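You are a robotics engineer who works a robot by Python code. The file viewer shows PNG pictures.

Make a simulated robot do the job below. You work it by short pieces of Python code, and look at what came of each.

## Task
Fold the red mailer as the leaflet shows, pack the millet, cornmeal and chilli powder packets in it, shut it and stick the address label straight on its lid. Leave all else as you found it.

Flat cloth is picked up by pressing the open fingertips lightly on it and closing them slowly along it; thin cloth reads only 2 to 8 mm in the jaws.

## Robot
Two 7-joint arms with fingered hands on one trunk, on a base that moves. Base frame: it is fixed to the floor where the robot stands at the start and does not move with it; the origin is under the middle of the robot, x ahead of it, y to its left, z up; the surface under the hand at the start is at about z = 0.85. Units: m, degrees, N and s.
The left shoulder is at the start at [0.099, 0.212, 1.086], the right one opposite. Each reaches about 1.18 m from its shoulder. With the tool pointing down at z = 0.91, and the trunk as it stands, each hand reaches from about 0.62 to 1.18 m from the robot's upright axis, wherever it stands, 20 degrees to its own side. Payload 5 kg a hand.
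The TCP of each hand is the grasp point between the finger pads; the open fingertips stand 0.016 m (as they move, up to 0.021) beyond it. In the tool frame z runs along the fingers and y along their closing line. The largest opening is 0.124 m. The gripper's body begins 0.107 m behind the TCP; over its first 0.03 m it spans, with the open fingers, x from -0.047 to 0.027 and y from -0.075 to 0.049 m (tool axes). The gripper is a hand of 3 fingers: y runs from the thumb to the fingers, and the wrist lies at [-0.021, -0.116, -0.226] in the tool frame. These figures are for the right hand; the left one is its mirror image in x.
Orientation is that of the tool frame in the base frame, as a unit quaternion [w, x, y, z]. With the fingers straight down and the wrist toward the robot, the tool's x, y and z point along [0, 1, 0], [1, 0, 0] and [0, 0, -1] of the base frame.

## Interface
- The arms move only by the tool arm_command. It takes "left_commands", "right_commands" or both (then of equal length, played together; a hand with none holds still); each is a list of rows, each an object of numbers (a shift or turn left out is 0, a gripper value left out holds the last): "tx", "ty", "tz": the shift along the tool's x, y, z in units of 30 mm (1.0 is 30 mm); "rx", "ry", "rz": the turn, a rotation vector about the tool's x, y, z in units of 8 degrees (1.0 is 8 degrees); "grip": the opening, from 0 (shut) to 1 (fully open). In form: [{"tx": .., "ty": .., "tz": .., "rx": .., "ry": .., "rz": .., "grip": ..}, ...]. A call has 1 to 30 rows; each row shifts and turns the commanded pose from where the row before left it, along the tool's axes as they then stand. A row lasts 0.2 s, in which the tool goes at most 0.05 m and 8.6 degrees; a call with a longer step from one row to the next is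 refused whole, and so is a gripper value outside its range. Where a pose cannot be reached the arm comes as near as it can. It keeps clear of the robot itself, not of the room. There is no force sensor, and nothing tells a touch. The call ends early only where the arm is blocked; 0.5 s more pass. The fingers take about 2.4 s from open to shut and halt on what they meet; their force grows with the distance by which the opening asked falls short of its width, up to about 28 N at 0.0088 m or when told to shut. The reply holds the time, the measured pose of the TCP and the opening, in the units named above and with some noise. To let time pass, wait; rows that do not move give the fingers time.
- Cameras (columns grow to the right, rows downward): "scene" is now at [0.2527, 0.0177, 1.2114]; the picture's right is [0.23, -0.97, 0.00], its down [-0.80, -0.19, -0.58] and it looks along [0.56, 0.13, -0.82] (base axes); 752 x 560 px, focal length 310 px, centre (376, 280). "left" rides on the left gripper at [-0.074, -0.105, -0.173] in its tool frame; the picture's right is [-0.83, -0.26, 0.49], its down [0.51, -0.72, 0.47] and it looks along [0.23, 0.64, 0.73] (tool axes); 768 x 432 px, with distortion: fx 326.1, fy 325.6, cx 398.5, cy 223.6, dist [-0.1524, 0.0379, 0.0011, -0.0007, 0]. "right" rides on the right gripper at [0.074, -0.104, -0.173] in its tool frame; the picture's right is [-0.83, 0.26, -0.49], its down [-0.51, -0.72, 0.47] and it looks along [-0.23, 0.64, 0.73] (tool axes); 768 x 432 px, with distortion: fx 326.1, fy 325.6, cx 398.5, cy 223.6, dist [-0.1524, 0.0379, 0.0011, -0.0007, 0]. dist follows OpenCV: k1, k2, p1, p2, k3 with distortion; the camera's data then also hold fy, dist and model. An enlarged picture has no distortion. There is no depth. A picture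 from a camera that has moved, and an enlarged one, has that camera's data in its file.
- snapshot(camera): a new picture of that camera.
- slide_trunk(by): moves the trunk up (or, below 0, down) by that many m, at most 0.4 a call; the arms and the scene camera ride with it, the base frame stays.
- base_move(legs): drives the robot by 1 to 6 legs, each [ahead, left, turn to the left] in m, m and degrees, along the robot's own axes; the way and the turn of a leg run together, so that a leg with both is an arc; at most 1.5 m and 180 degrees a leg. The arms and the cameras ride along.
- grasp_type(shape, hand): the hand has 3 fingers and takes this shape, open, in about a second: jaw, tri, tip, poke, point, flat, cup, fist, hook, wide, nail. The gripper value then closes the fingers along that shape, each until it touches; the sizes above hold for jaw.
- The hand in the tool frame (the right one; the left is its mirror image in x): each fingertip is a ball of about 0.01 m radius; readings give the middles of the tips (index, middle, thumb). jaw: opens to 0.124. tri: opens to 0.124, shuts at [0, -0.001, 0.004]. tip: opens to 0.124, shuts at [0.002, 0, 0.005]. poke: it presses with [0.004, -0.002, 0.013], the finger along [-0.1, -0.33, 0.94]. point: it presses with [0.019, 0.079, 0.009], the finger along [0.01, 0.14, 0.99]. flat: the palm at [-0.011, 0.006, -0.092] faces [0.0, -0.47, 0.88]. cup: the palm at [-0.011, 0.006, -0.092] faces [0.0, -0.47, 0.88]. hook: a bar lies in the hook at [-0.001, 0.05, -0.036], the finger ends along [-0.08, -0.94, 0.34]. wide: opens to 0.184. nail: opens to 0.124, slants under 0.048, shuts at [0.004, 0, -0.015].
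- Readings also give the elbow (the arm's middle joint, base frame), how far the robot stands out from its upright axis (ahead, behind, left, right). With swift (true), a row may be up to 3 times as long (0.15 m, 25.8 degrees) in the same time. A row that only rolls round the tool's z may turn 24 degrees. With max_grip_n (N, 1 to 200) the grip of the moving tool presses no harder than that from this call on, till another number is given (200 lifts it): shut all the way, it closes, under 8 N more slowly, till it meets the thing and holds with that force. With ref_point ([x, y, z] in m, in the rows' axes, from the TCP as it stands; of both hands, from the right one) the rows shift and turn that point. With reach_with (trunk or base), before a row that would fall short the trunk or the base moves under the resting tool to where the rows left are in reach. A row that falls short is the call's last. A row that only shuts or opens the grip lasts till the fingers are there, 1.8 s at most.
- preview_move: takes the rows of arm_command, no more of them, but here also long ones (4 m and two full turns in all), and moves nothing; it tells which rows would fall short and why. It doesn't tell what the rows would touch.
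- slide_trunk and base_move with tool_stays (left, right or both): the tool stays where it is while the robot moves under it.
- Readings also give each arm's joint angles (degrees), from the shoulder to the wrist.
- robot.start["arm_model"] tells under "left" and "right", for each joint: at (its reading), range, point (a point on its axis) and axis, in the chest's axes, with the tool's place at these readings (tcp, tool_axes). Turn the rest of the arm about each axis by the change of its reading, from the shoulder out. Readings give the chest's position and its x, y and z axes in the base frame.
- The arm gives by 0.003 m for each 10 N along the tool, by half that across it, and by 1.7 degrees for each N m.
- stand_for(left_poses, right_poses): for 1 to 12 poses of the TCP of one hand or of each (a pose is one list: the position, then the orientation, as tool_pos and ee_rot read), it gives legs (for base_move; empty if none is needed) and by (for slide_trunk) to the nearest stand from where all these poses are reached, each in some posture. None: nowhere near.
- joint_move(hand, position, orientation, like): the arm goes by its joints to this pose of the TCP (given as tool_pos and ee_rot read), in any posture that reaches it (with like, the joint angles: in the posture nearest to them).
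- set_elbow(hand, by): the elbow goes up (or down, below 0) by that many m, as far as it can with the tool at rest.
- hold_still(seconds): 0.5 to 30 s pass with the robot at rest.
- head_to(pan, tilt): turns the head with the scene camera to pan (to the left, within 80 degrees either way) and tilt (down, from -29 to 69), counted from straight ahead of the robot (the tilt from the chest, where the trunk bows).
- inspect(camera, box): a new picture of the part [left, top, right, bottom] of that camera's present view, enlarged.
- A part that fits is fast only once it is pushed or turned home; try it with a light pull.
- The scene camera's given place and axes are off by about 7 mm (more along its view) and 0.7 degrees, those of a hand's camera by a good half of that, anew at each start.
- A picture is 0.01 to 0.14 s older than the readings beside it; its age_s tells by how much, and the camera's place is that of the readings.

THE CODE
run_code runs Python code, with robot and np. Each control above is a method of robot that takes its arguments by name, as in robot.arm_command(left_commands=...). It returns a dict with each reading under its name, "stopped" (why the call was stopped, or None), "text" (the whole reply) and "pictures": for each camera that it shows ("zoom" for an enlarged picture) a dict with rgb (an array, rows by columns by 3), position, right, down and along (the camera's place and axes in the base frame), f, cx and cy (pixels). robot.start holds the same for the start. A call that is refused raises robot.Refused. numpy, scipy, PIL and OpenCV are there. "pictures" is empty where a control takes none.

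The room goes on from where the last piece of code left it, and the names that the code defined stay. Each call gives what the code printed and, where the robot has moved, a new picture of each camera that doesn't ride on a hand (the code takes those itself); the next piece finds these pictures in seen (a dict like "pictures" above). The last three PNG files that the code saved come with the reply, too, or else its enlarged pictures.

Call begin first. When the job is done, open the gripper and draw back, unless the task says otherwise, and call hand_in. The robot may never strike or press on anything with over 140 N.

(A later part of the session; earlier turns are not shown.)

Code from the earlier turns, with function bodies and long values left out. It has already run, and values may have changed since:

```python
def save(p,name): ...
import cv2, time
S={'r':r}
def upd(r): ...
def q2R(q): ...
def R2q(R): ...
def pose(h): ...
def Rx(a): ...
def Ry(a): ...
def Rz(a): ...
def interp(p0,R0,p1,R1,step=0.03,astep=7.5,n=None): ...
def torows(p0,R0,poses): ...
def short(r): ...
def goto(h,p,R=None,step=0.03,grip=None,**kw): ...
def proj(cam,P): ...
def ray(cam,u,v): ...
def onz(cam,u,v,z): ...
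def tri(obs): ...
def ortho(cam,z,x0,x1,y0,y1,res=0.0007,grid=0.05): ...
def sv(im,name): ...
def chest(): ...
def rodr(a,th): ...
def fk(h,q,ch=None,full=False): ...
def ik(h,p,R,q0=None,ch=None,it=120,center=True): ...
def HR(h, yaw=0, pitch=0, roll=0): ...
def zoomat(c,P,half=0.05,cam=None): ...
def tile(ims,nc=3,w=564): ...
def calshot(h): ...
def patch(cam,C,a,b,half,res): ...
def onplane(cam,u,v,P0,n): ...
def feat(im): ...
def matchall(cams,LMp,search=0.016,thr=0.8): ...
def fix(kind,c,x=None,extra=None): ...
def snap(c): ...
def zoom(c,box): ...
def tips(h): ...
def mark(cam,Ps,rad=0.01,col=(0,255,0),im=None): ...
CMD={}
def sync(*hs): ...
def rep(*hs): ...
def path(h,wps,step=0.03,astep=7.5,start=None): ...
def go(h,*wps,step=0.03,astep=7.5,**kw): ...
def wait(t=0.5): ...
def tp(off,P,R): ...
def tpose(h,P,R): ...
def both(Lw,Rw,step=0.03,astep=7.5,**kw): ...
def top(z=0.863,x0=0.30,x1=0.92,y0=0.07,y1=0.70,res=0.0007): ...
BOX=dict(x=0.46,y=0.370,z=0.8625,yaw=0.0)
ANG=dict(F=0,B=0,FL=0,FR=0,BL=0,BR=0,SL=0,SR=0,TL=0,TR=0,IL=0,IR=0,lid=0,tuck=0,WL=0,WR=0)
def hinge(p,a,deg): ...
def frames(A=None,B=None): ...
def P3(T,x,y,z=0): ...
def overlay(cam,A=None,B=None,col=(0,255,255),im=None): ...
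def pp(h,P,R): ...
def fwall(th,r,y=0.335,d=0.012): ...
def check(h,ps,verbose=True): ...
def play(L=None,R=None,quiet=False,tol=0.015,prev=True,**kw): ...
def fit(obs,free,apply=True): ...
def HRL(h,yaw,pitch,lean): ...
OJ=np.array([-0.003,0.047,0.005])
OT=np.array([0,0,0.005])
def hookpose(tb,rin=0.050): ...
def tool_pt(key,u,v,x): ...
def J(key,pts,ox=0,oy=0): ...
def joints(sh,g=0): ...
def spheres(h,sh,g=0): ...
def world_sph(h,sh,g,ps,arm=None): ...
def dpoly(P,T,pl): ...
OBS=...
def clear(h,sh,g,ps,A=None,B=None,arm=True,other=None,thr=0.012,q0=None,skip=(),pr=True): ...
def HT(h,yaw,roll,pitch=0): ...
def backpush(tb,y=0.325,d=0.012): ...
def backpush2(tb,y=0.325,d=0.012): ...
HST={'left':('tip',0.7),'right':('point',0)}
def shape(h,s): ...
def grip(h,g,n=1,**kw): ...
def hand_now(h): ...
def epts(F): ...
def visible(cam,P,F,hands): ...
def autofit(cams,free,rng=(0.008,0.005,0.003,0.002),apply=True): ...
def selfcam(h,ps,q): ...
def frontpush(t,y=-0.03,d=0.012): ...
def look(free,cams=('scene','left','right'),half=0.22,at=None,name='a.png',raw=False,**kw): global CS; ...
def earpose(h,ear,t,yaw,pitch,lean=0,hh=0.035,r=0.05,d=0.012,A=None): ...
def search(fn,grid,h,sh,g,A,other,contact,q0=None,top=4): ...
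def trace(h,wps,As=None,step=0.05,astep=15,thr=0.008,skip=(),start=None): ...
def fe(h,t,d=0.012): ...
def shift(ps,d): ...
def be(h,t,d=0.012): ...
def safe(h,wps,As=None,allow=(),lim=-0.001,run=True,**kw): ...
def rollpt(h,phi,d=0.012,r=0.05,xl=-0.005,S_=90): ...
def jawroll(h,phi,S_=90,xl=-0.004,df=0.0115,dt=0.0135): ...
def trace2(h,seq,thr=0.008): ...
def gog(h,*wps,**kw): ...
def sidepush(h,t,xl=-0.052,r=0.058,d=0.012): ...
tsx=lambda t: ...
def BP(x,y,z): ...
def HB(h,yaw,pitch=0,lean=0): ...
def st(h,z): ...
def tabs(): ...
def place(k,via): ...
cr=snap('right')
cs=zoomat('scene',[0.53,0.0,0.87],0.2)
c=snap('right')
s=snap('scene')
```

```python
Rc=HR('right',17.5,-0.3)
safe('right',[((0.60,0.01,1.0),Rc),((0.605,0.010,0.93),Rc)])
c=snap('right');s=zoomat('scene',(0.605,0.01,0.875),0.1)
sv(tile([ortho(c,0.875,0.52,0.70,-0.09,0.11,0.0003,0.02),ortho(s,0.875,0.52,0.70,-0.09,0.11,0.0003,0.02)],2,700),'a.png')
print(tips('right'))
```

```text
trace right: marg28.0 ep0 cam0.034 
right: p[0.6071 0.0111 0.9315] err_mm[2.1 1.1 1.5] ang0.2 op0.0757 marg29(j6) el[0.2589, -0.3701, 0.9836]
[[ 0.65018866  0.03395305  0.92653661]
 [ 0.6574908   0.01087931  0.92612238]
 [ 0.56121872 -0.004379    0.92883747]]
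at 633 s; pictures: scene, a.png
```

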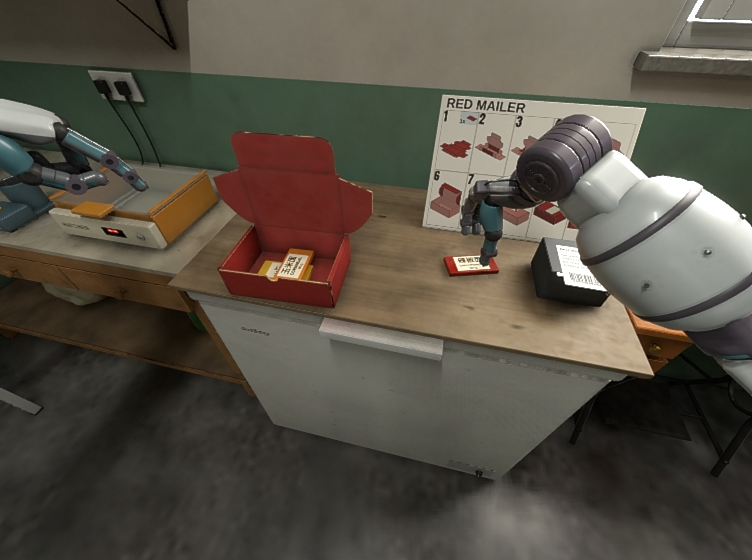

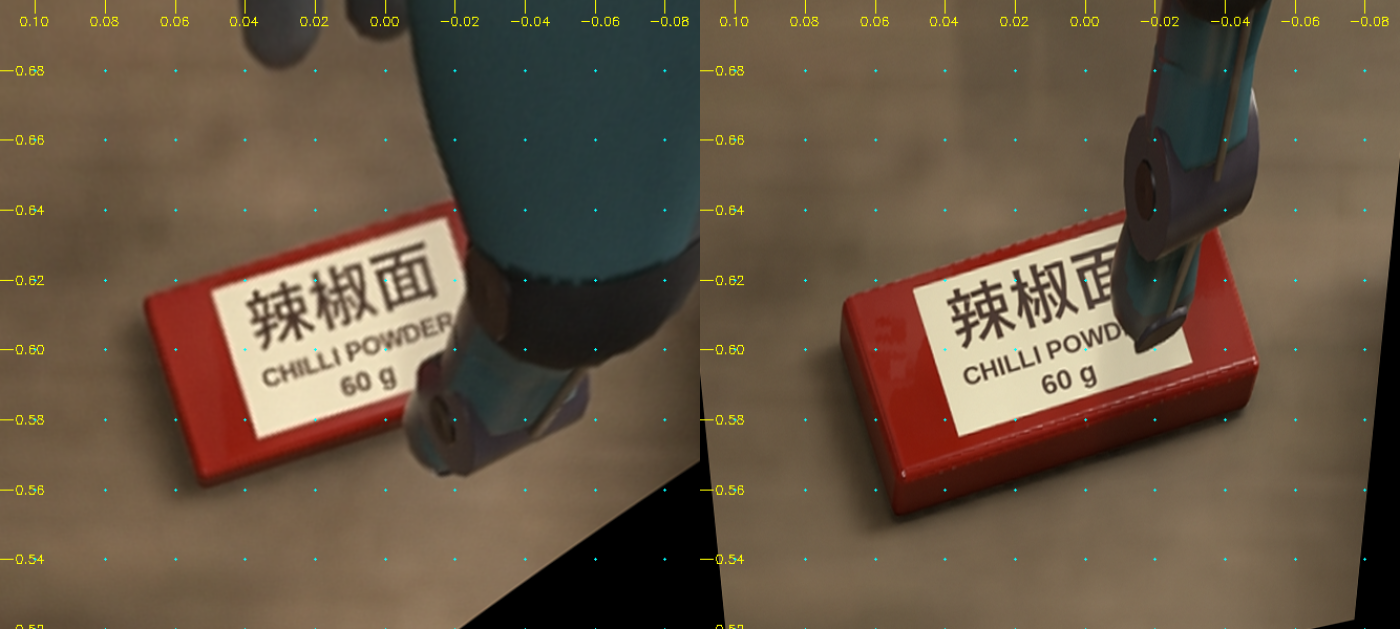

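```python
Rc=HR('right',18,-0.3)
go('right',((0.604,0.009,0.89),Rc),step=0.02)
go('right',((0.604,0.009,0.8800),Rc),step=0.005)
e=pose('right')[0]-CMD['right'][0]
go('right',((0.604,0.009,0.8782-e[2]),Rc),step=0.005)
print(tips('right'))
grip('right',0.0,2,max_grip_n=14)
rep('right');print(tips('right'))
sv(tile([zoomat('right',(0.605,0.01,0.875),0.08)['rgb'],zoomat('scene',(0.605,0.01,0.875),0.1)['rgb']],2,768),'a.png')
```

```text
right: p[0.6074 0.0083 0.8897] err_mm[ 3.4 -0.7 -0.3] ang0.3 op0.0757 marg32(j6) el[0.2491, -0.3723, 0.9653]
right: p[0.6067 0.01   0.88  ] err_mm[2.7 1.  0. ] ang0.3 op0.0757 marg33(j6) el[0.2423, -0.3761, 0.9617]
right: p[0.6054 0.0104 0.8787] err_mm[1.4 1.4 0.5] ang0.3 op0.0757 marg33(j6) el[0.2446, -0.3738, 0.961]
[[ 0.64838742  0.03344284  0.87373623]
 [ 0.65579122  0.01040153  0.87332178]
 [ 0.55958739 -0.00528114  0.87603793]]
right: p[0.6054 0.0103 0.8789] err_mm[1.4 1.3 0.7] ang0.3 op0.0504 marg33(j6) el[0.2446, -0.3738, 0.961]
[[ 6.34657568e-01  2.99798214e-02  8.73901065e-01]
 [ 6.42805070e-01  5.28946763e-03  8.74191995e-01]
 [ 5.70414354e-01 -8.56709682e-04  8.74577686e-01]]
at 637 s; pictures: scene, a.png
```

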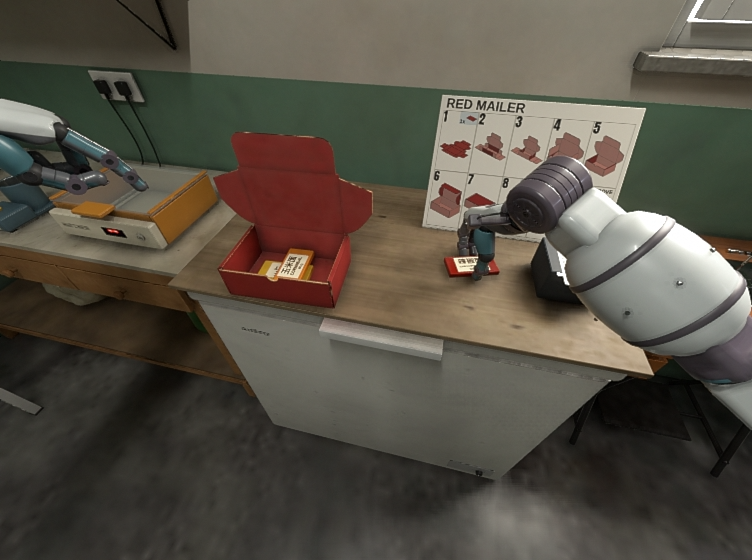

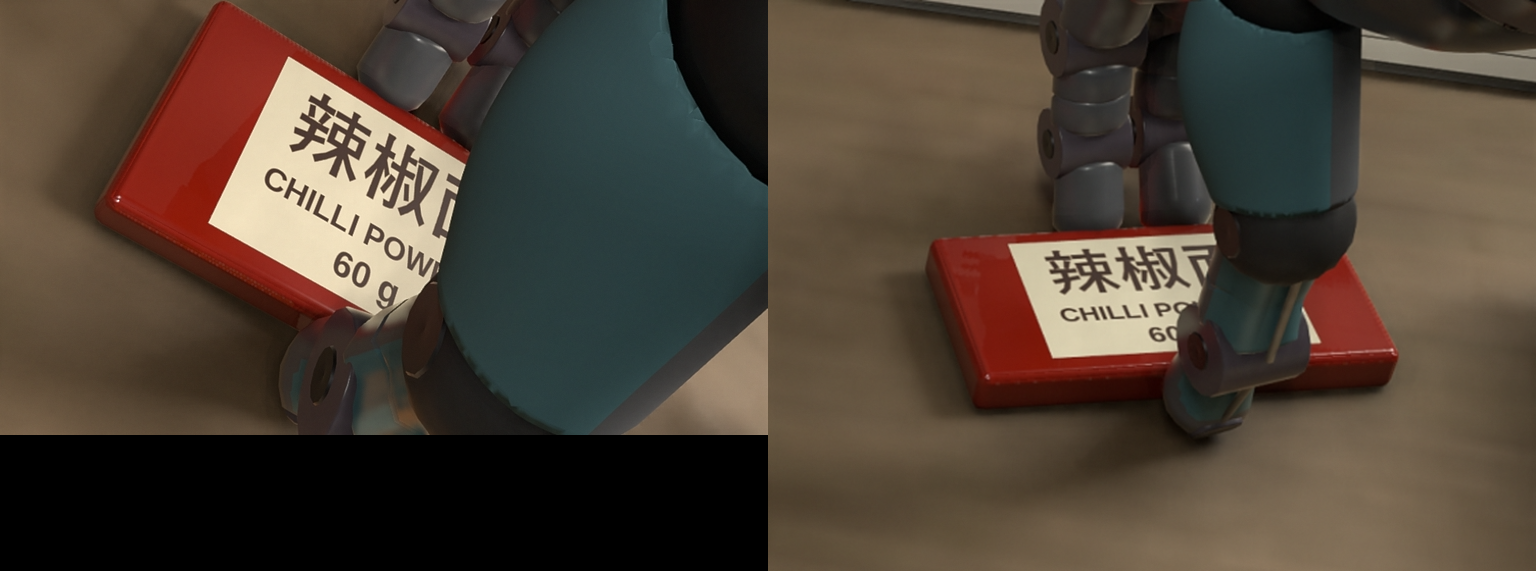

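```python
HST['right']=('jaw',0.4)
z0=CMD['right'][0][2]
W=[((0.604,0.009,z0+0.002),Rc),((0.50,0.0,z0+0.002),HR('right',60,-0.3)),((0.47,-0.01,z0+0.002),HR('right',90,-0.3)),((0.424,-0.01,z0+0.002),HR('right',90,-0.3))]
trace('right',W)
go('right',*W[:2],step=0.012,astep=4)
print(S['r']['right_opening'])
go('right',*W[2:],step=0.01,astep=4)
go('right',((0.424,-0.01,z0),HR('right',90,-0.3)))
c=snap('right');s=zoomat('scene',(0.43,-0.01,0.875),0.1)
sv(tile([ortho(c,0.875,0.34,0.52,-0.11,0.09,0.0003,0.02),ortho(s,0.861,0.34,0.52,-0.11,0.09,0.0003,0.02)],2,700),'a.png')
```

```text
trace right: marg28.0 ep0 cam0.010 table/mtip:4@0 table/itip:4@0 table/ttip:5@0
right: p[0.5024 0.0009 0.8865] err_mm[2.4 0.9 6.3] ang0.5 op0.0475 marg30(j4) el[0.2012, -0.4388, 0.9791]
0.0475
right: p[ 0.4259 -0.0093  0.8868] err_mm[1.9 0.7 6.6] ang0.8 op0.0382 marg28(j4) el[0.1868, -0.4571, 0.9885]
right: p[ 0.4257 -0.0091  0.8867] err_mm[1.7 0.9 8.5] ang0.8 op0.0381 marg28(j4) el[0.1868, -0.4571, 0.9885]
at 643 s; pictures: scene, a.png
```

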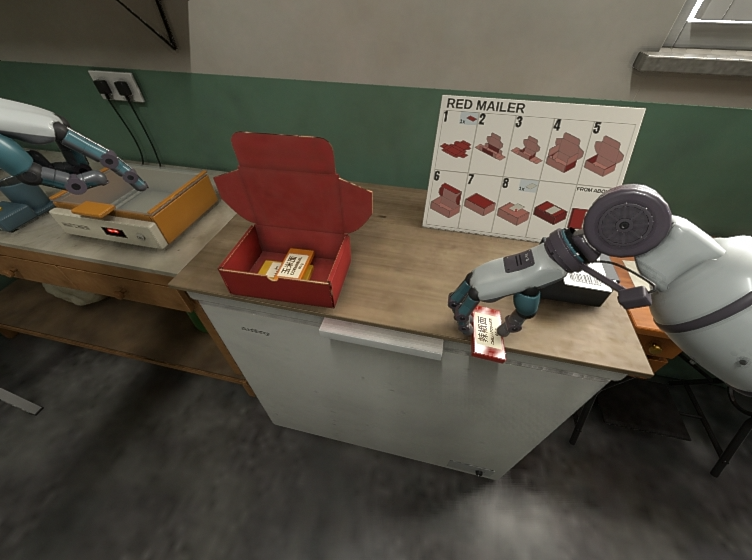

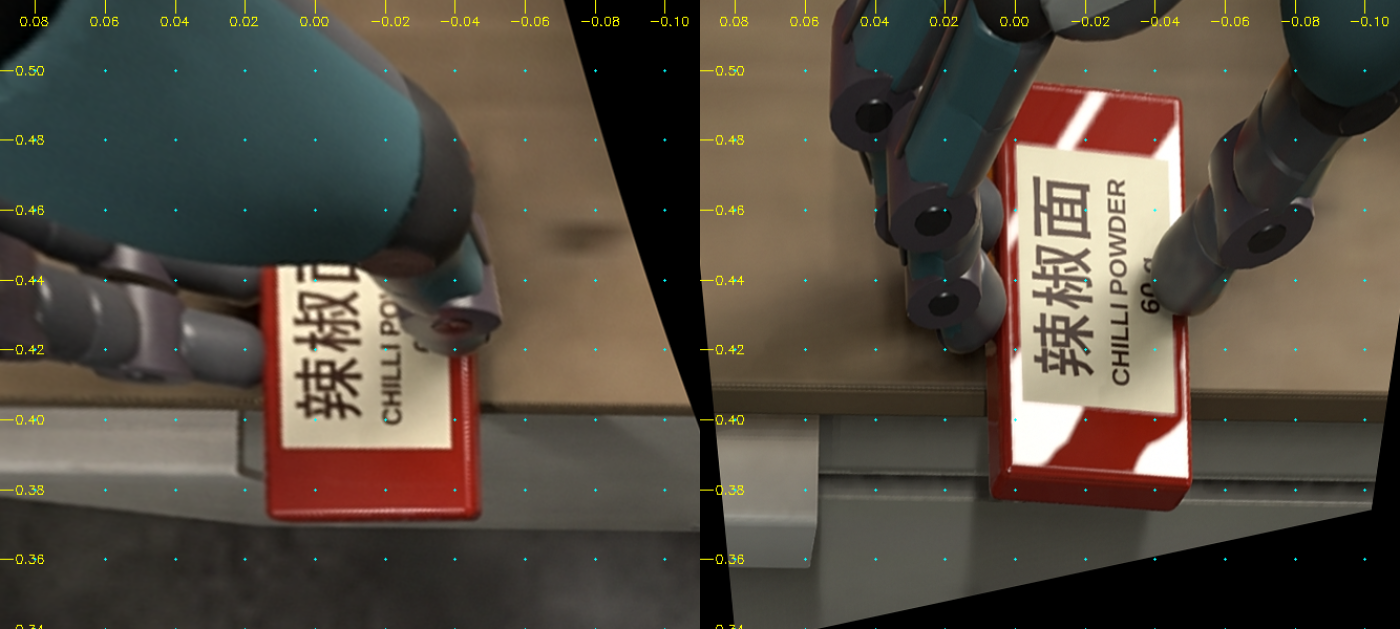

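```python
R90=HR('right',90,-0.3)
go('right',((0.425,-0.01,0.885),R90),step=0.003)
for g in (0.34,0.38,0.42,0.47,0.53,0.62): grip('right',g,2)
rep('right')
go('right',((0.425,-0.01,0.93),R90),step=0.015)
c=snap('right');s=zoomat('scene',(0.43,-0.01,0.875),0.1)
sv(tile([ortho(c,0.875,0.34,0.52,-0.11,0.09,0.0003,0.02),ortho(s,0.875,0.34,0.52,-0.11,0.09,0.0003,0.02)],2,700),'a.png')
```

```text
right: p[ 0.4263 -0.0087  0.8865] err_mm[1.3 1.3 1.5] ang0.3 op0.0381 marg28(j4) el[0.1848, -0.4576, 0.9862]
right: p[ 0.4262 -0.0099  0.8871] err_mm[1.2 0.1 2.1] ang0.2 op0.0791 marg28(j4) el[0.1829, -0.4588, 0.9828]
right: p[ 0.426 -0.008  0.931] err_mm[1. 2. 1.] ang0.0 op0.0772 marg27(j4) el[0.1987, -0.4514, 1.0006]
at 652 s; pictures: scene, a.png
```

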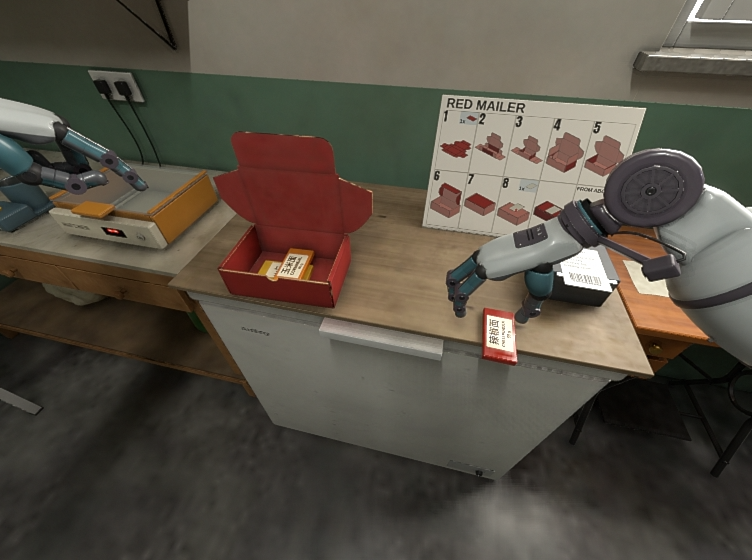

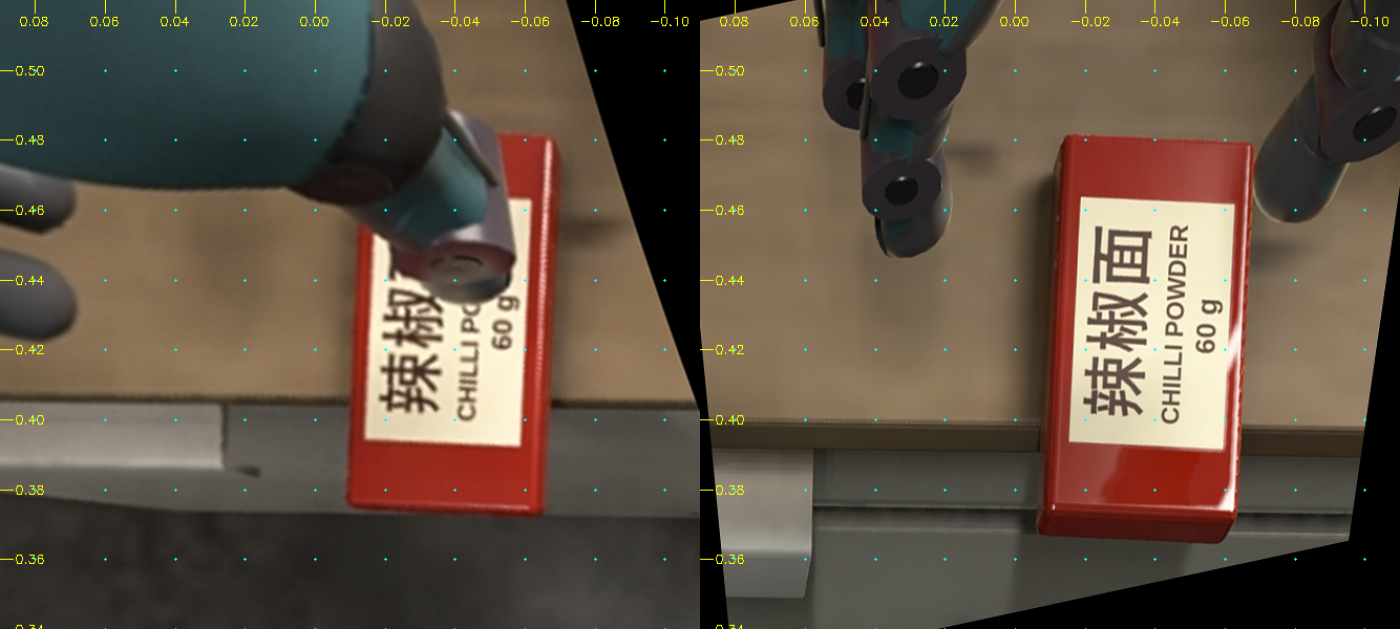

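```python
R88=HR('right',88,-0.3)
go('right',((0.407,-0.0395,0.93),R88),((0.407,-0.0395,0.885),R88),step=0.015)
e=pose('right')[0]-CMD['right'][0]
go('right',((0.407,-0.0395,0.8782-e[2]),R88),step=0.004)
grip('right',0.0,2,max_grip_n=4)
rep('right')
go('right',(CMD['right'][0]+[-0.009,0,0],R88),step=0.003)
grip('right',0.62,2)
go('right',((0.382,-0.0405,0.895),R88),step=0.01)
c=snap('right');s=zoomat('scene',(0.43,-0.03,0.875),0.1)
sv(tile([ortho(c,0.875,0.34,0.52,-0.13,0.07,0.0003,0.02),ortho(s,0.875,0.34,0.52,-0.13,0.07,0.0003,0.02)],2,700),'a.png')
```

```text
right: p[ 0.4087 -0.0408  0.8862] err_mm[ 1.7 -1.3  1.2] ang0.1 op0.0771 marg25(j4) el[0.151, -0.4825, 0.9932]
right: p[ 0.4092 -0.0394  0.8797] err_mm[2.2 0.1 2.7] ang0.1 op0.0771 marg25(j4) el[0.1544, -0.4845, 0.9901]
right: p[ 0.4092 -0.0394  0.8796] err_mm[2.2 0.1 2.6] ang0.1 op0.0515 marg25(j4) el[0.1544, -0.4845, 0.9901]
right: p[ 0.4001 -0.0391  0.8791] err_mm[2.1 0.4 2.1] ang0.2 op0.0512 marg24(j4) el[0.1444, -0.487, 0.9929]
right: p[ 0.3847 -0.0409  0.8976] err_mm[ 2.7 -0.4  2.6] ang0.3 op0.0764 marg21(j4) el[0.1417, -0.4942, 1.0]
at 659 s; pictures: scene, a.png
```

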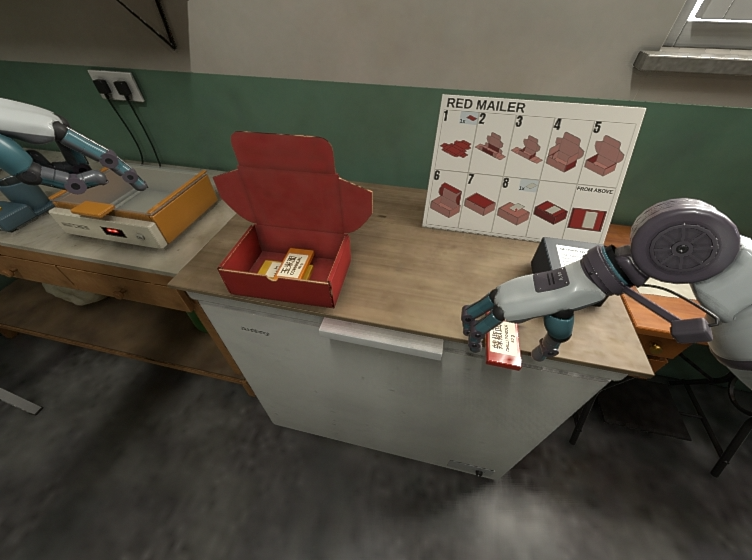

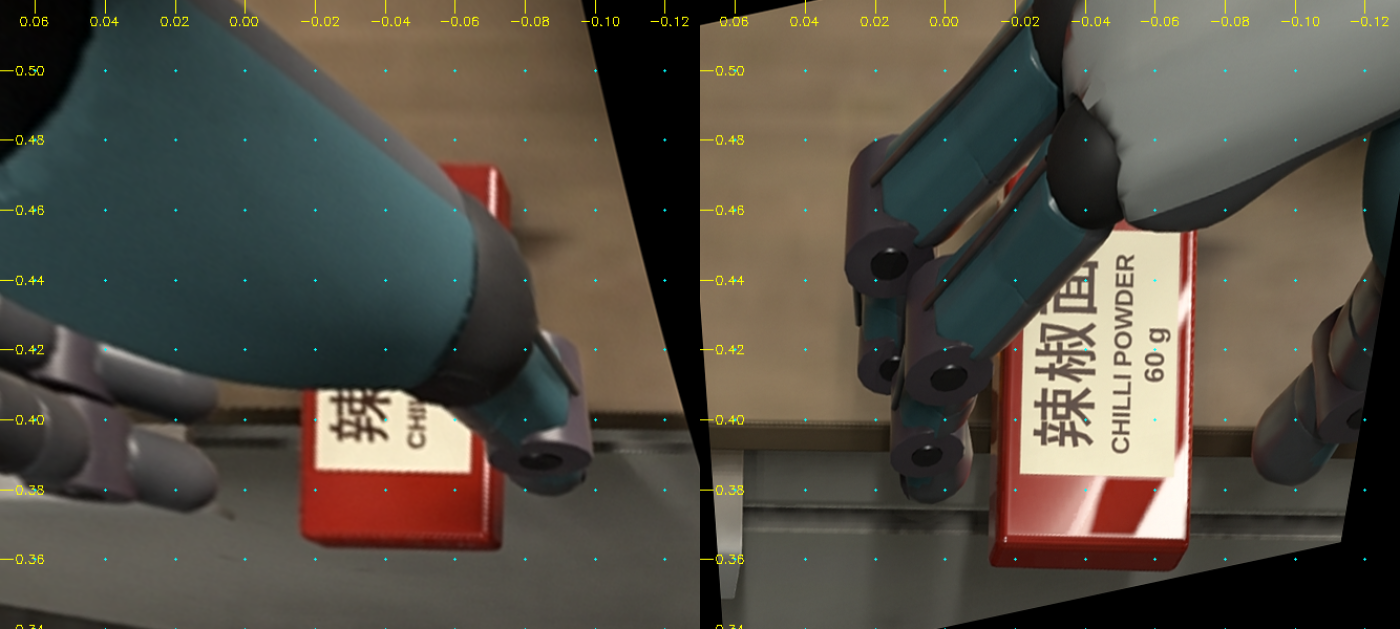

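```python
def servo(h,p,R,n=2,step=0.005):
    p=np.array(p,float)
    for i in range(n):
        e=pose(h)[0]-CMD[h][0]; e=np.clip(e,-0.004,0.004)
        go(h,(p-e,R),step=step,quiet=i<n-1)
servo('right',(0.3825,-0.0425,0.8715),R88)
print(tips('right'))
grip('right',0.0,2,max_grip_n=16)
rep('right');print(tips('right'))
go('right',(CMD['right'][0]+[0.0,0,0.004],R88),step=0.002)
go('right',(CMD['right'][0]+[0.06,0,0.004],R88),step=0.008)
wait(2);rep('right')
sv(tile([zoomat('right',(0.46,-0.04,0.88),0.08)['rgb'],zoomat('scene',(0.46,-0.04,0.88),0.1)['rgb']],2,768),'a.png')
```

```text
right: p[ 0.382  -0.0428  0.872 ] err_mm[ 1.9 -0.2  1.5] ang0.1 op0.0764 marg21(j4) el[0.1324, -0.498, 0.9901]
[[ 0.37584902  0.00550686  0.86679683]
 [ 0.39882964  0.00452294  0.86644636]
 [ 0.38039167 -0.09318966  0.86960086]]
right: p[ 0.3821 -0.0426  0.8723] err_mm[2.  0.  1.8] ang0.1 op0.0491 marg21(j4) el[0.1324, -0.498, 0.9901]
[[ 0.37502515 -0.00966856  0.86748783]
 [ 0.39964488 -0.00950516  0.86753356]
 [ 0.38132262 -0.08030901  0.87012595]]
right: p[ 0.3828 -0.0421  0.8749] err_mm[2.7 0.5 0.4] ang0.1 op0.0485 marg21(j4) el[0.1292, -0.4963, 0.9926]
right: p[ 0.4342 -0.0435  0.877 ] err_mm[-5.9 -0.9 -1.5] ang1.9 op0.0474 marg30(j4) el[0.1663, -0.4705, 0.991]
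right: p[ 0.4341 -0.0436  0.877 ] err_mm[-6.  -1.  -1.5] ang2.0 op0.0474 marg30(j4) el[0.1663, -0.4705, 0.991]
at 668 s; pictures: scene, a.png
```

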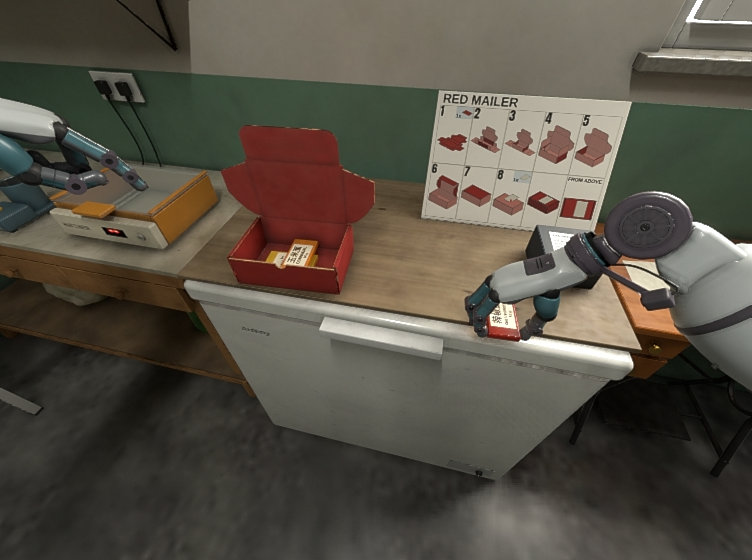

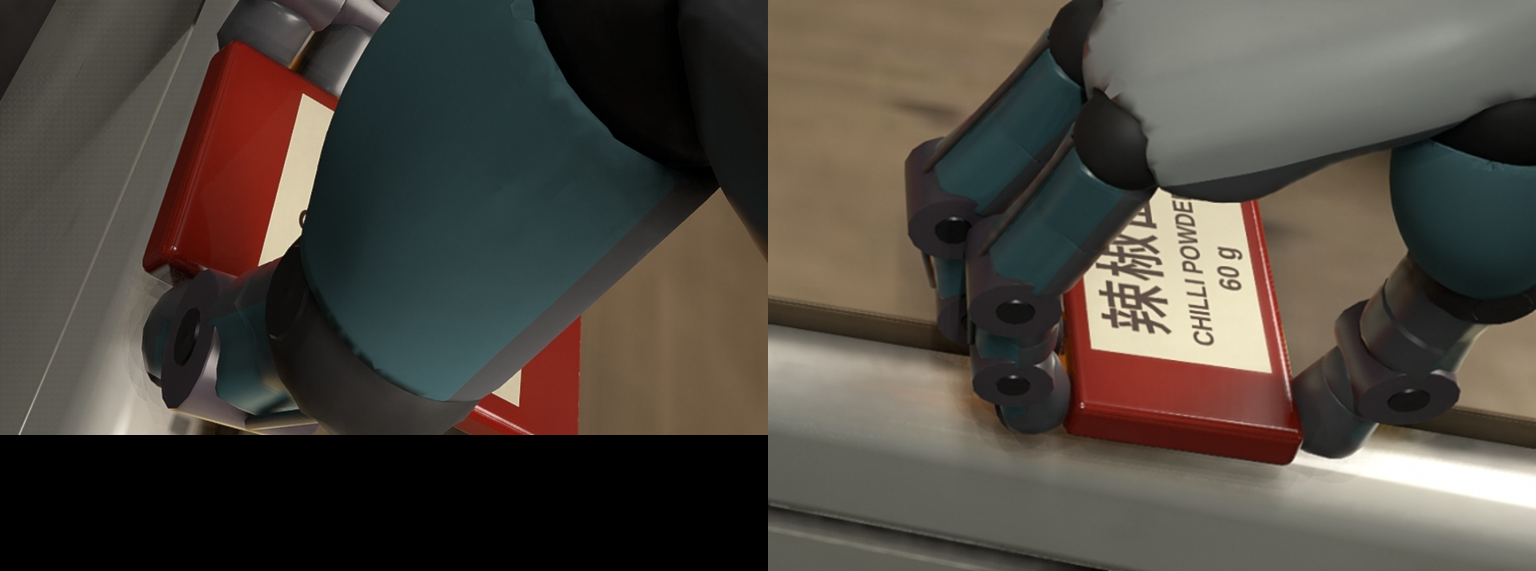

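```python
go('right',(CMD['right'][0]+[-0.012,0,0.001],R88),step=0.004)
print(tips('right'))
s=snap('scene')
sv(ortho(s,0.861,0.36,1.0,-0.40,0.72,0.0008,0.05),'a.png')
sv(tile([zoomat('scene',(0.46,-0.04,0.88),0.12)['rgb'],zoomat('scene',(0.45,-0.28,0.86),0.12)['rgb'],zoomat('scene',(0.45,0.6,0.86),0.15)['rgb'],zoomat('scene',(0.85,0.3,0.86),0.3)['rgb']],2,768),'b.png')
```

```text
right: p[ 0.4306 -0.0422  0.8797] err_mm[2.5 0.4 0.2] ang0.3 op0.0479 marg28(j4) el[0.1609, -0.4778, 0.9936]
[[ 0.42348941 -0.00879052  0.87366955]
 [ 0.44610498 -0.00850651  0.87495613]
 [ 0.43029823 -0.08023168  0.87612929]]
at 669 s; pictures: scene, a.png, b.png
```

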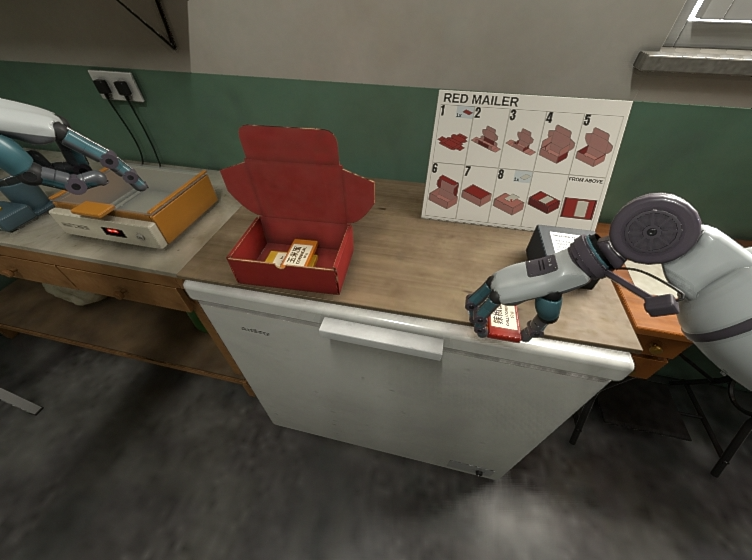

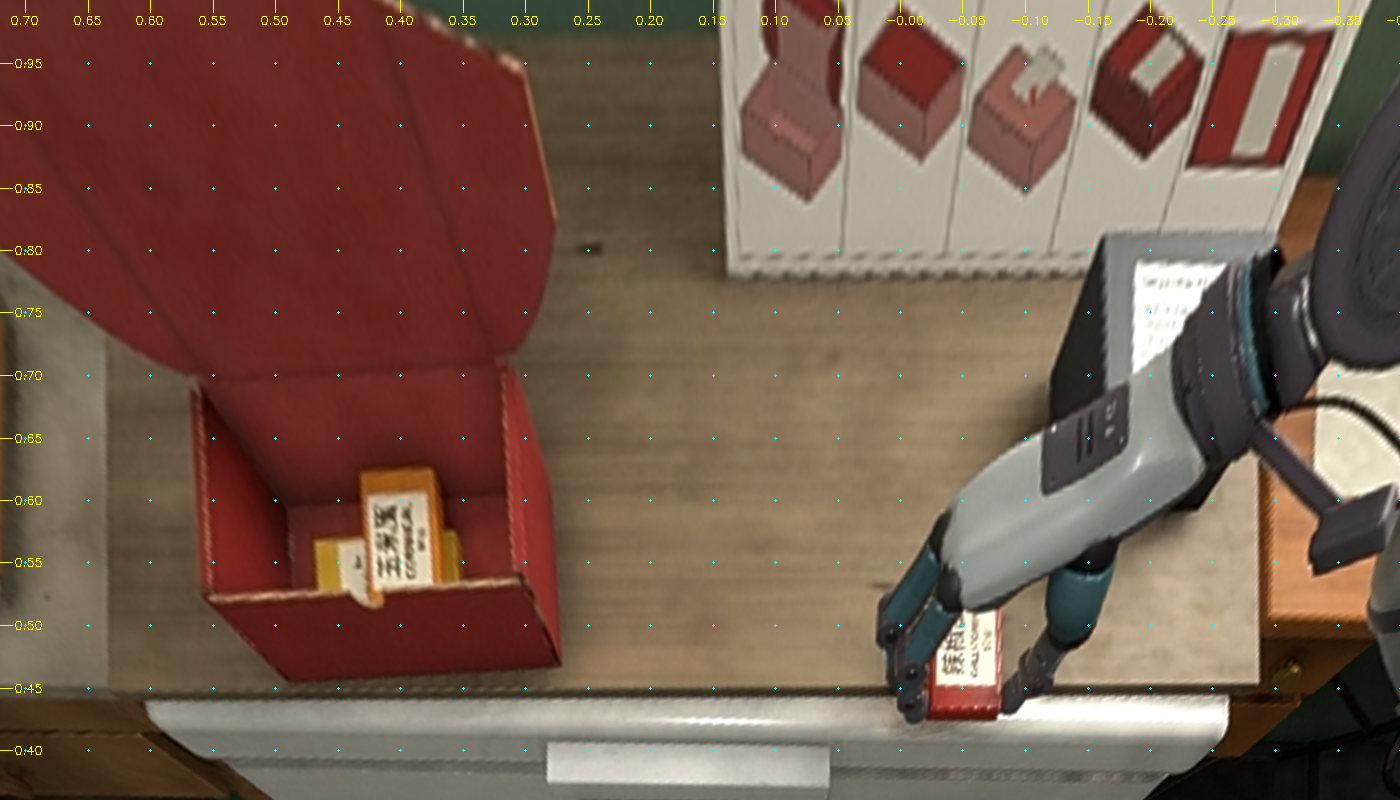

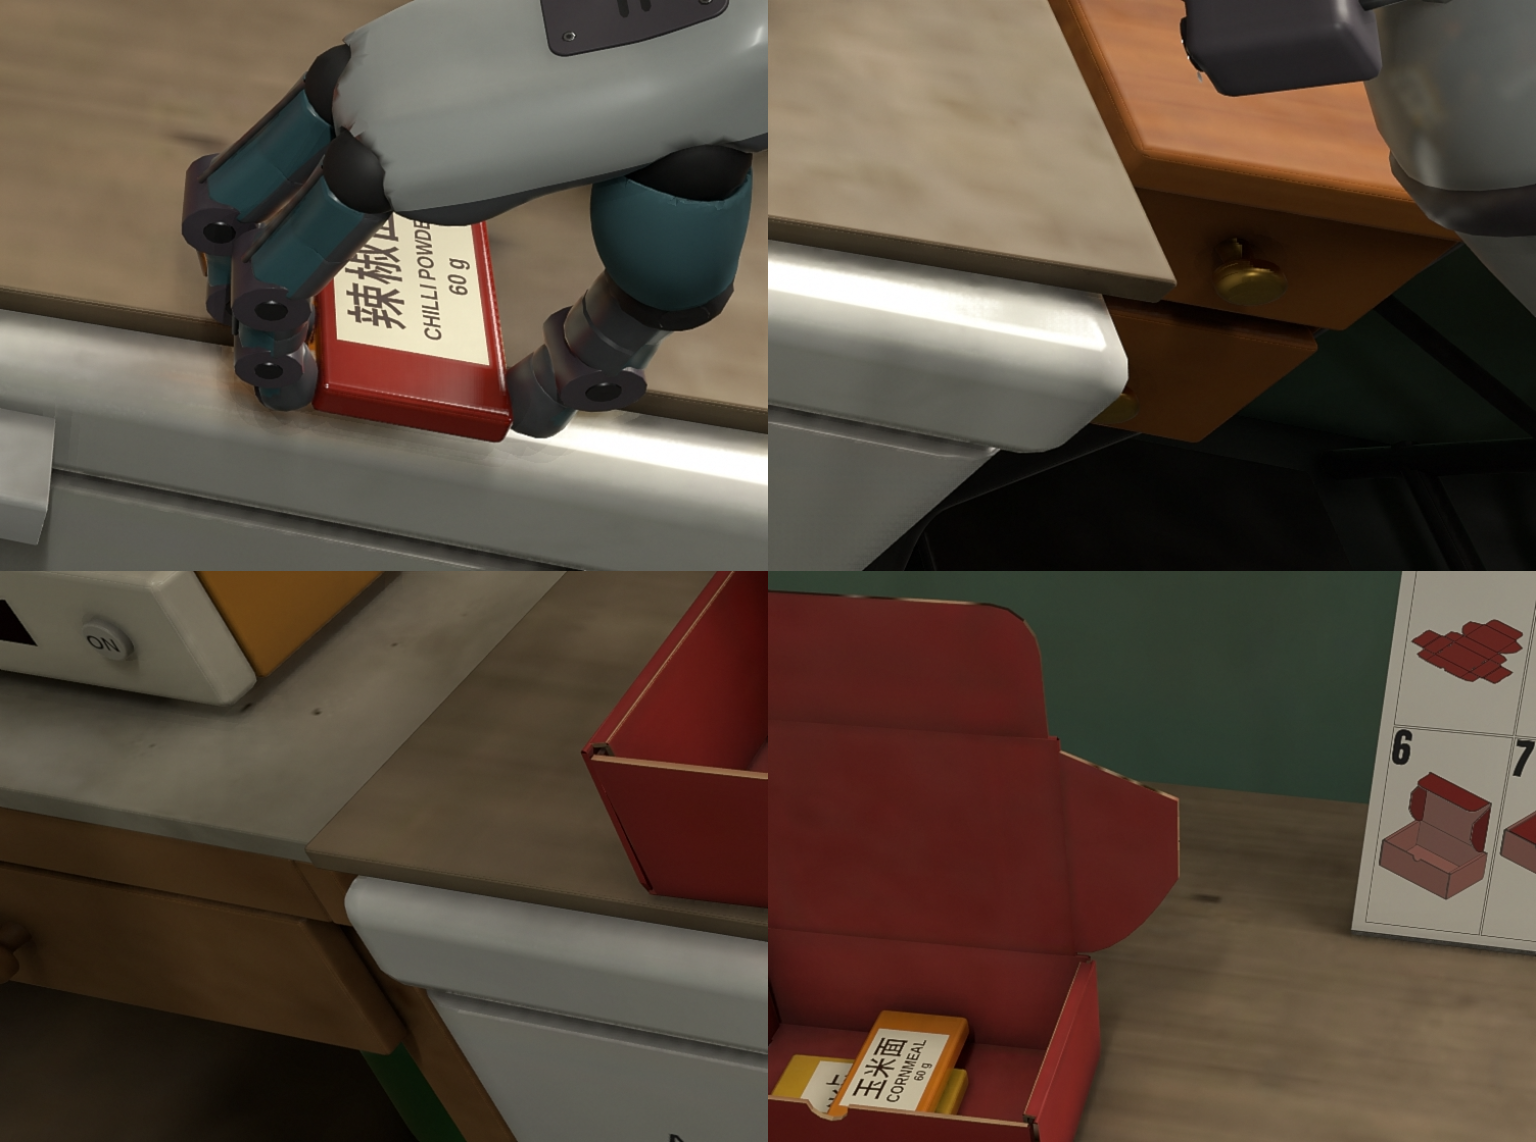

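```python
OBS['table']=([0.448,-0.29,0.6],[0.975,0.635,0.861]); OBS['freezer']=([0.415,-0.27,0.5],[0.95,0.61,0.852])
OBS['printer']=([0.58,-0.245,0.8],[0.705,-0.112,0.936]); OBS['label']=([0.553,-0.215,0.925],[0.665,-0.13,0.94])
go('right',(CMD['right'][0]+[0,0,0.012],R88),step=0.003)
go('right',(CMD['right'][0]+[0.05,0,0.0],R88),step=0.01)
wait(3);rep('right');print(tips('right'))
BOX['x']+=0.04
look(['x','y','yaw','lid'],cams=('scene',),rng=(0.012,0.008,0.005,0.003,0.002))
sv(tile([zoomat('right',(0.51,-0.04,0.89),0.09)['rgb'],zoomat('scene',(0.51,-0.04,0.89),0.1)['rgb']],2,768),'b.png')
```

```text
right: p[ 0.4317 -0.0419  0.8913] err_mm[ 3.6  0.7 -0.2] ang0.2 op0.0475 marg28(j4) el[0.1669, -0.4757, 0.9954]
right: p[ 0.4792 -0.0443  0.8926] err_mm[ 1.1 -1.7  1.1] ang0.4 op0.0477 marg36(j6) el[0.1932, -0.455, 0.9939]
right: p[ 0.479  -0.0442  0.8926] err_mm[ 0.9 -1.6  1.1] ang0.1 op0.0484 marg36(j4) el[0.1932, -0.455, 0.9939]
[[ 0.47230924 -0.01178608  0.88709167]
 [ 0.49447329 -0.01023427  0.88782438]
 [ 0.48010302 -0.08257925  0.88943354]]
x=0.5283 y=0.3813 yaw=3.3(±0.1) lid=3.5(±0.3) n 420 med 0.21
at 675 s; pictures: scene, a.png, b.png
```

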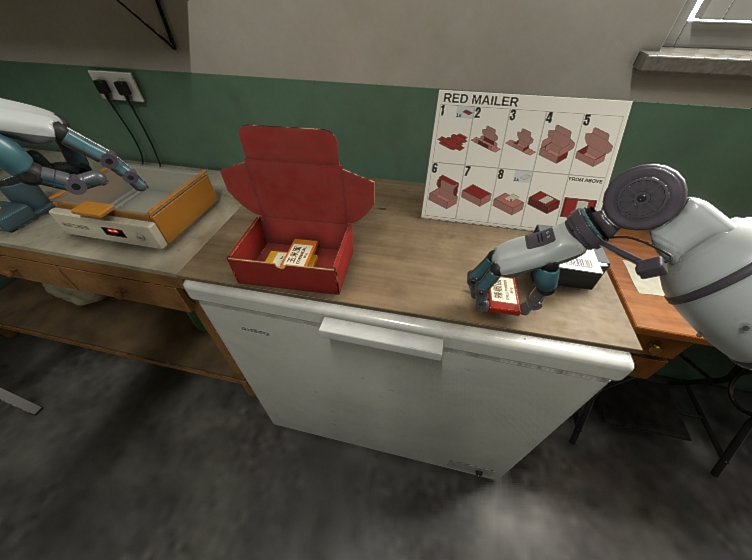

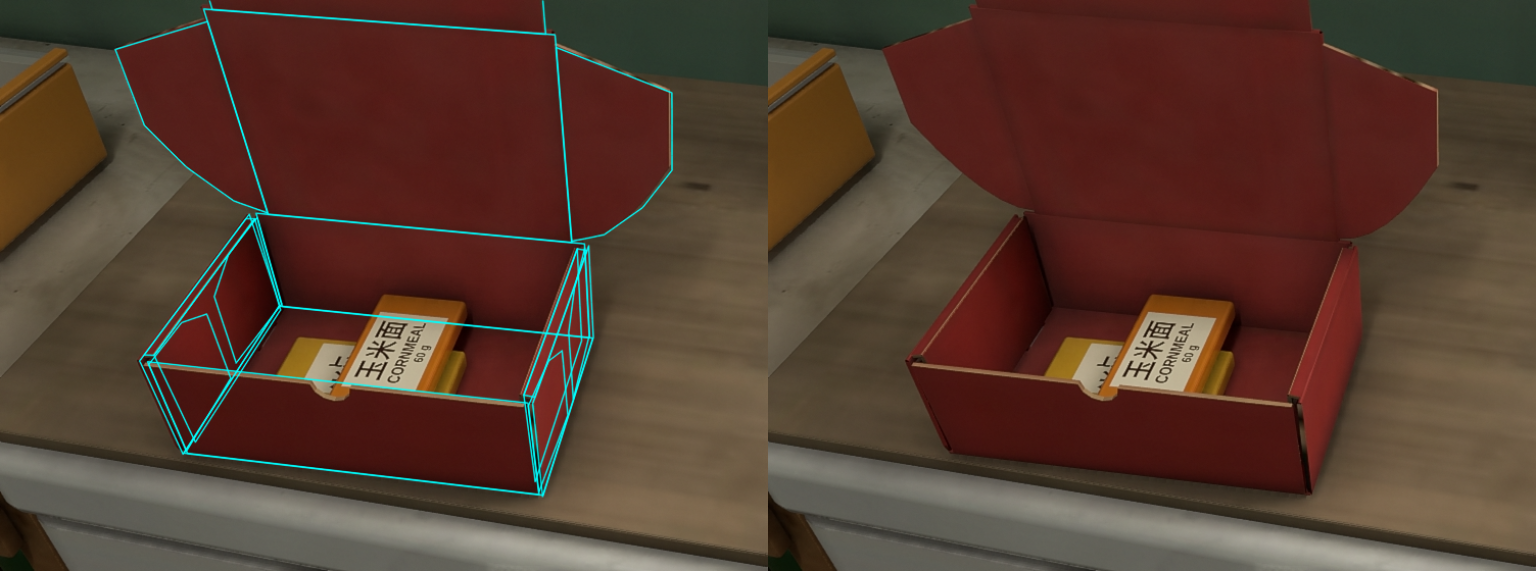

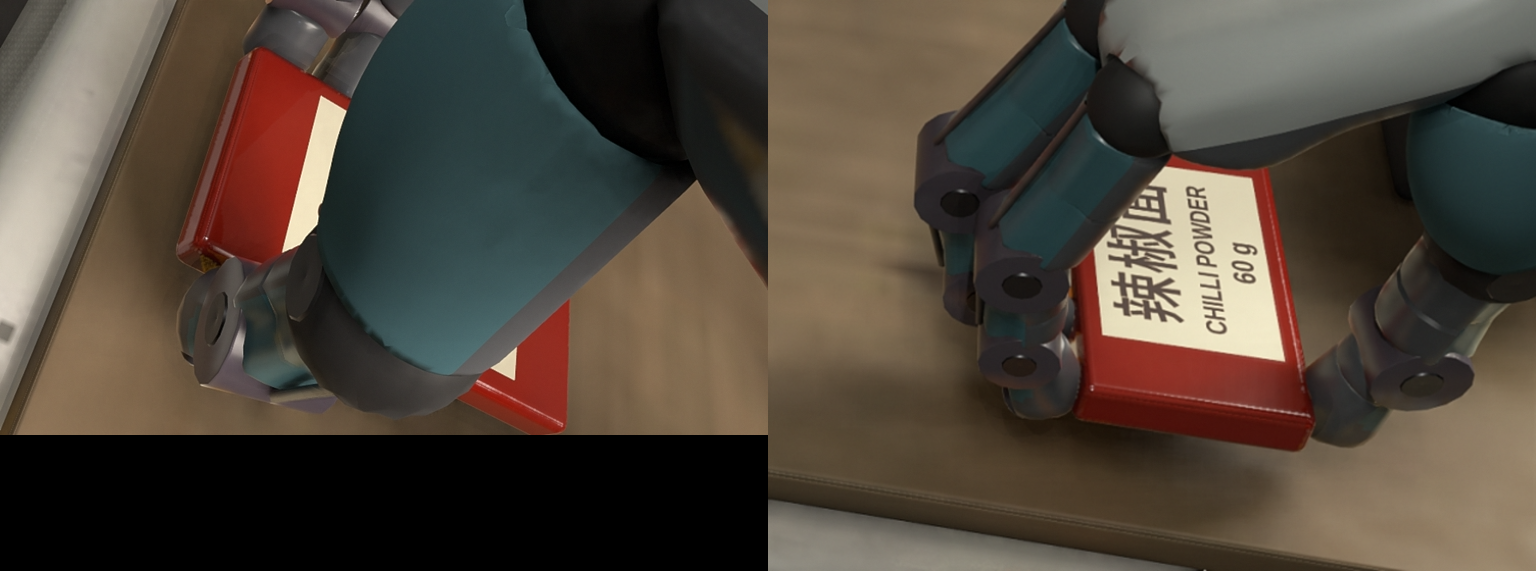

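```python
c=snap('right');s=zoomat('scene',(0.51,-0.04,0.89),0.1)
p,R=pose('right')
def pk(cx,cy,cz,yaw,pit):
    Rk=Rz(yaw)@Ry(pit); return np.array([[cx,cy,cz]])+np.array([[a*0.054,b*0.027,d*0.007] for a,b,d in[(-1,-1,1),(-1,1,1),(1,1,1),(1,-1,1),(-1,-1,1),(-1,-1,-1),(1,-1,-1),(1,-1,1)]])@Rk.T
P=pk(p[0]+0.038,p[1]-0.002,p[2]-0.004,-2,0)
ims=[]
for cam in(zoomat('right',(0.51,-0.04,0.89),0.1),s):
    im=cam['rgb'].copy();cv2.polylines(im,[np.round(proj(cam,P)).astype(np.int32)],False,(0,255,255),1);ims.append(im)
sv(tile(ims,2,768),'a.png')
```

```text
at 675 s; pictures: a.png
```

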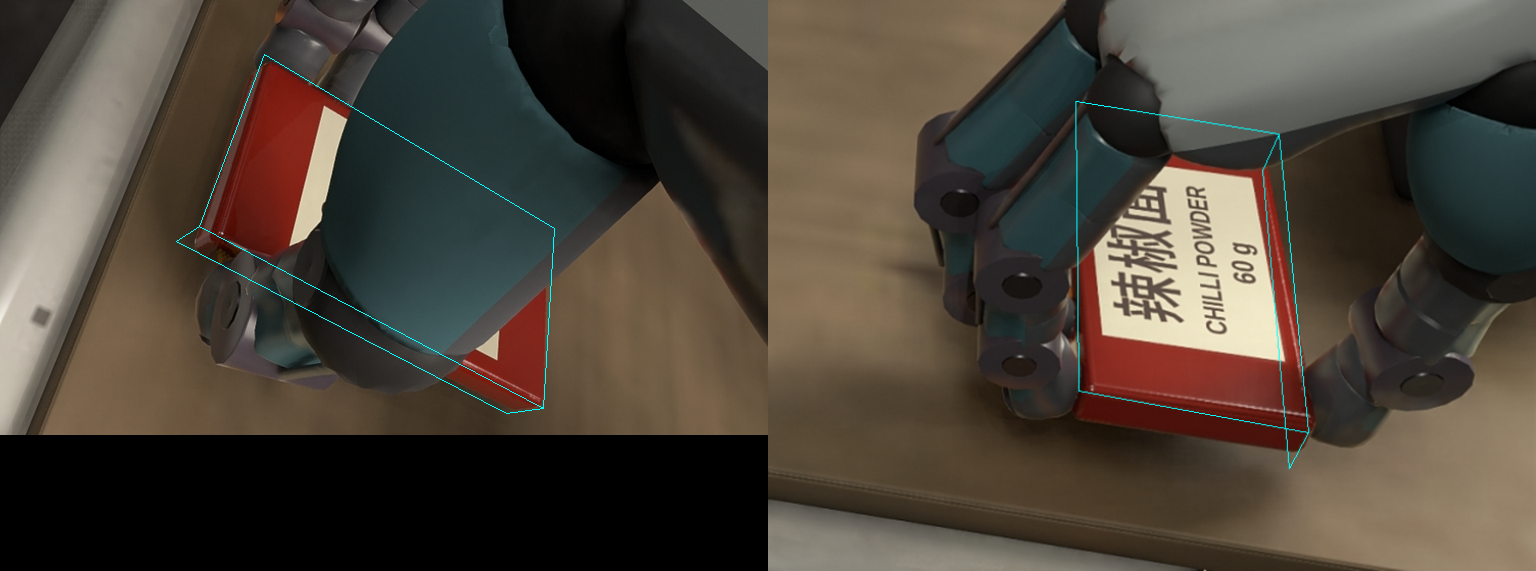

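```python
s=zoomat('scene',BP(0,0,0.03),0.15)
sv(ortho(s,0.8905,0.44,0.62,0.26,0.50,0.0003,0.02),'a.png')
Rp=HB('right',88.5,-0.3,0)
def BPz(x,y,z): 
    p=BP(x,y,0); p[2]=z; return p
Wc=[((0.48,-0.03,0.975),R88),(BPz(-0.045,-0.2,0.975),Rp),(BPz(-0.04,0,0.975),Rp),(BPz(-0.036,0,0.95),Rp),(BPz(-0.035,0,0.9025),Rp)]
trace('right',Wc)
print(BP(0,0,0))
```

```text
trace right: marg31.0 ep0 cam0.007 
[0.52832195 0.381331   0.8625    ]
at 675 s; pictures: a.png
```

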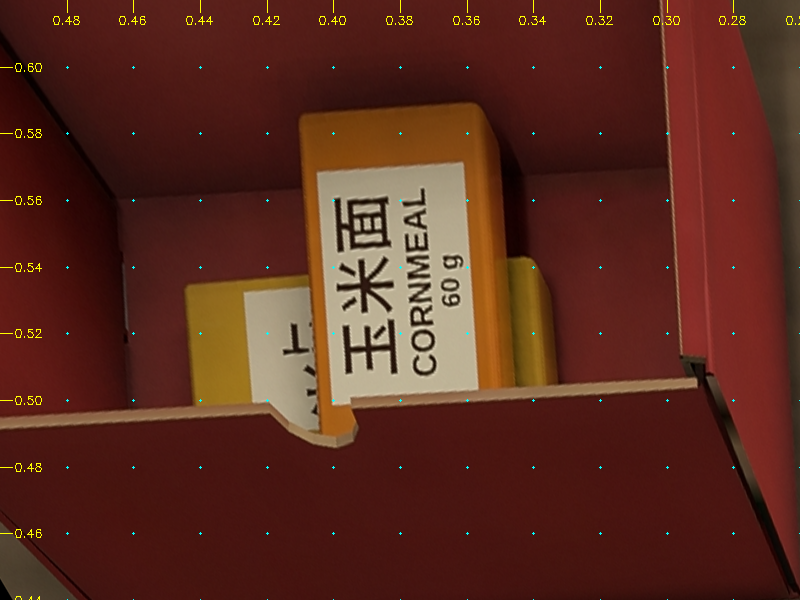

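```python
Wc=[((0.48,-0.04,0.975),R88),(BPz(-0.046,-0.2,0.975),Rp),(BPz(-0.042,0,0.975),Rp)]
go('right',*Wc,step=0.02,astep=5)
assert S['r']['right_opening']>0.044
go('right',(BPz(-0.038,0,0.94),Rp),step=0.01)
servo('right',BPz(-0.035,0,0.915),Rp,step=0.008)
sv(tile([zoomat('right',BP(0,0,0.04),0.14)['rgb'],zoomat('scene',BP(0,0,0.04),0.14)['rgb']],2,768),'a.png')
```

```text
right: p[0.4866 0.3782 0.9752] err_mm[ 0.2 -0.7  0.2] ang0.2 op0.0484 marg26(j2) el[0.3592, -0.1164, 1.0408]
right: p[0.4914 0.379  0.9417] err_mm[ 1.  -0.1  1.7] ang0.2 op0.0484 marg27(j2) el[0.3522, -0.1232, 1.0233]
right: p[0.4938 0.378  0.9165] err_mm[2.4 0.3 1.7] ang0.2 op0.0483 marg27(j2) el[0.3523, -0.1248, 1.0121]
at 684 s; pictures: scene, a.png
```

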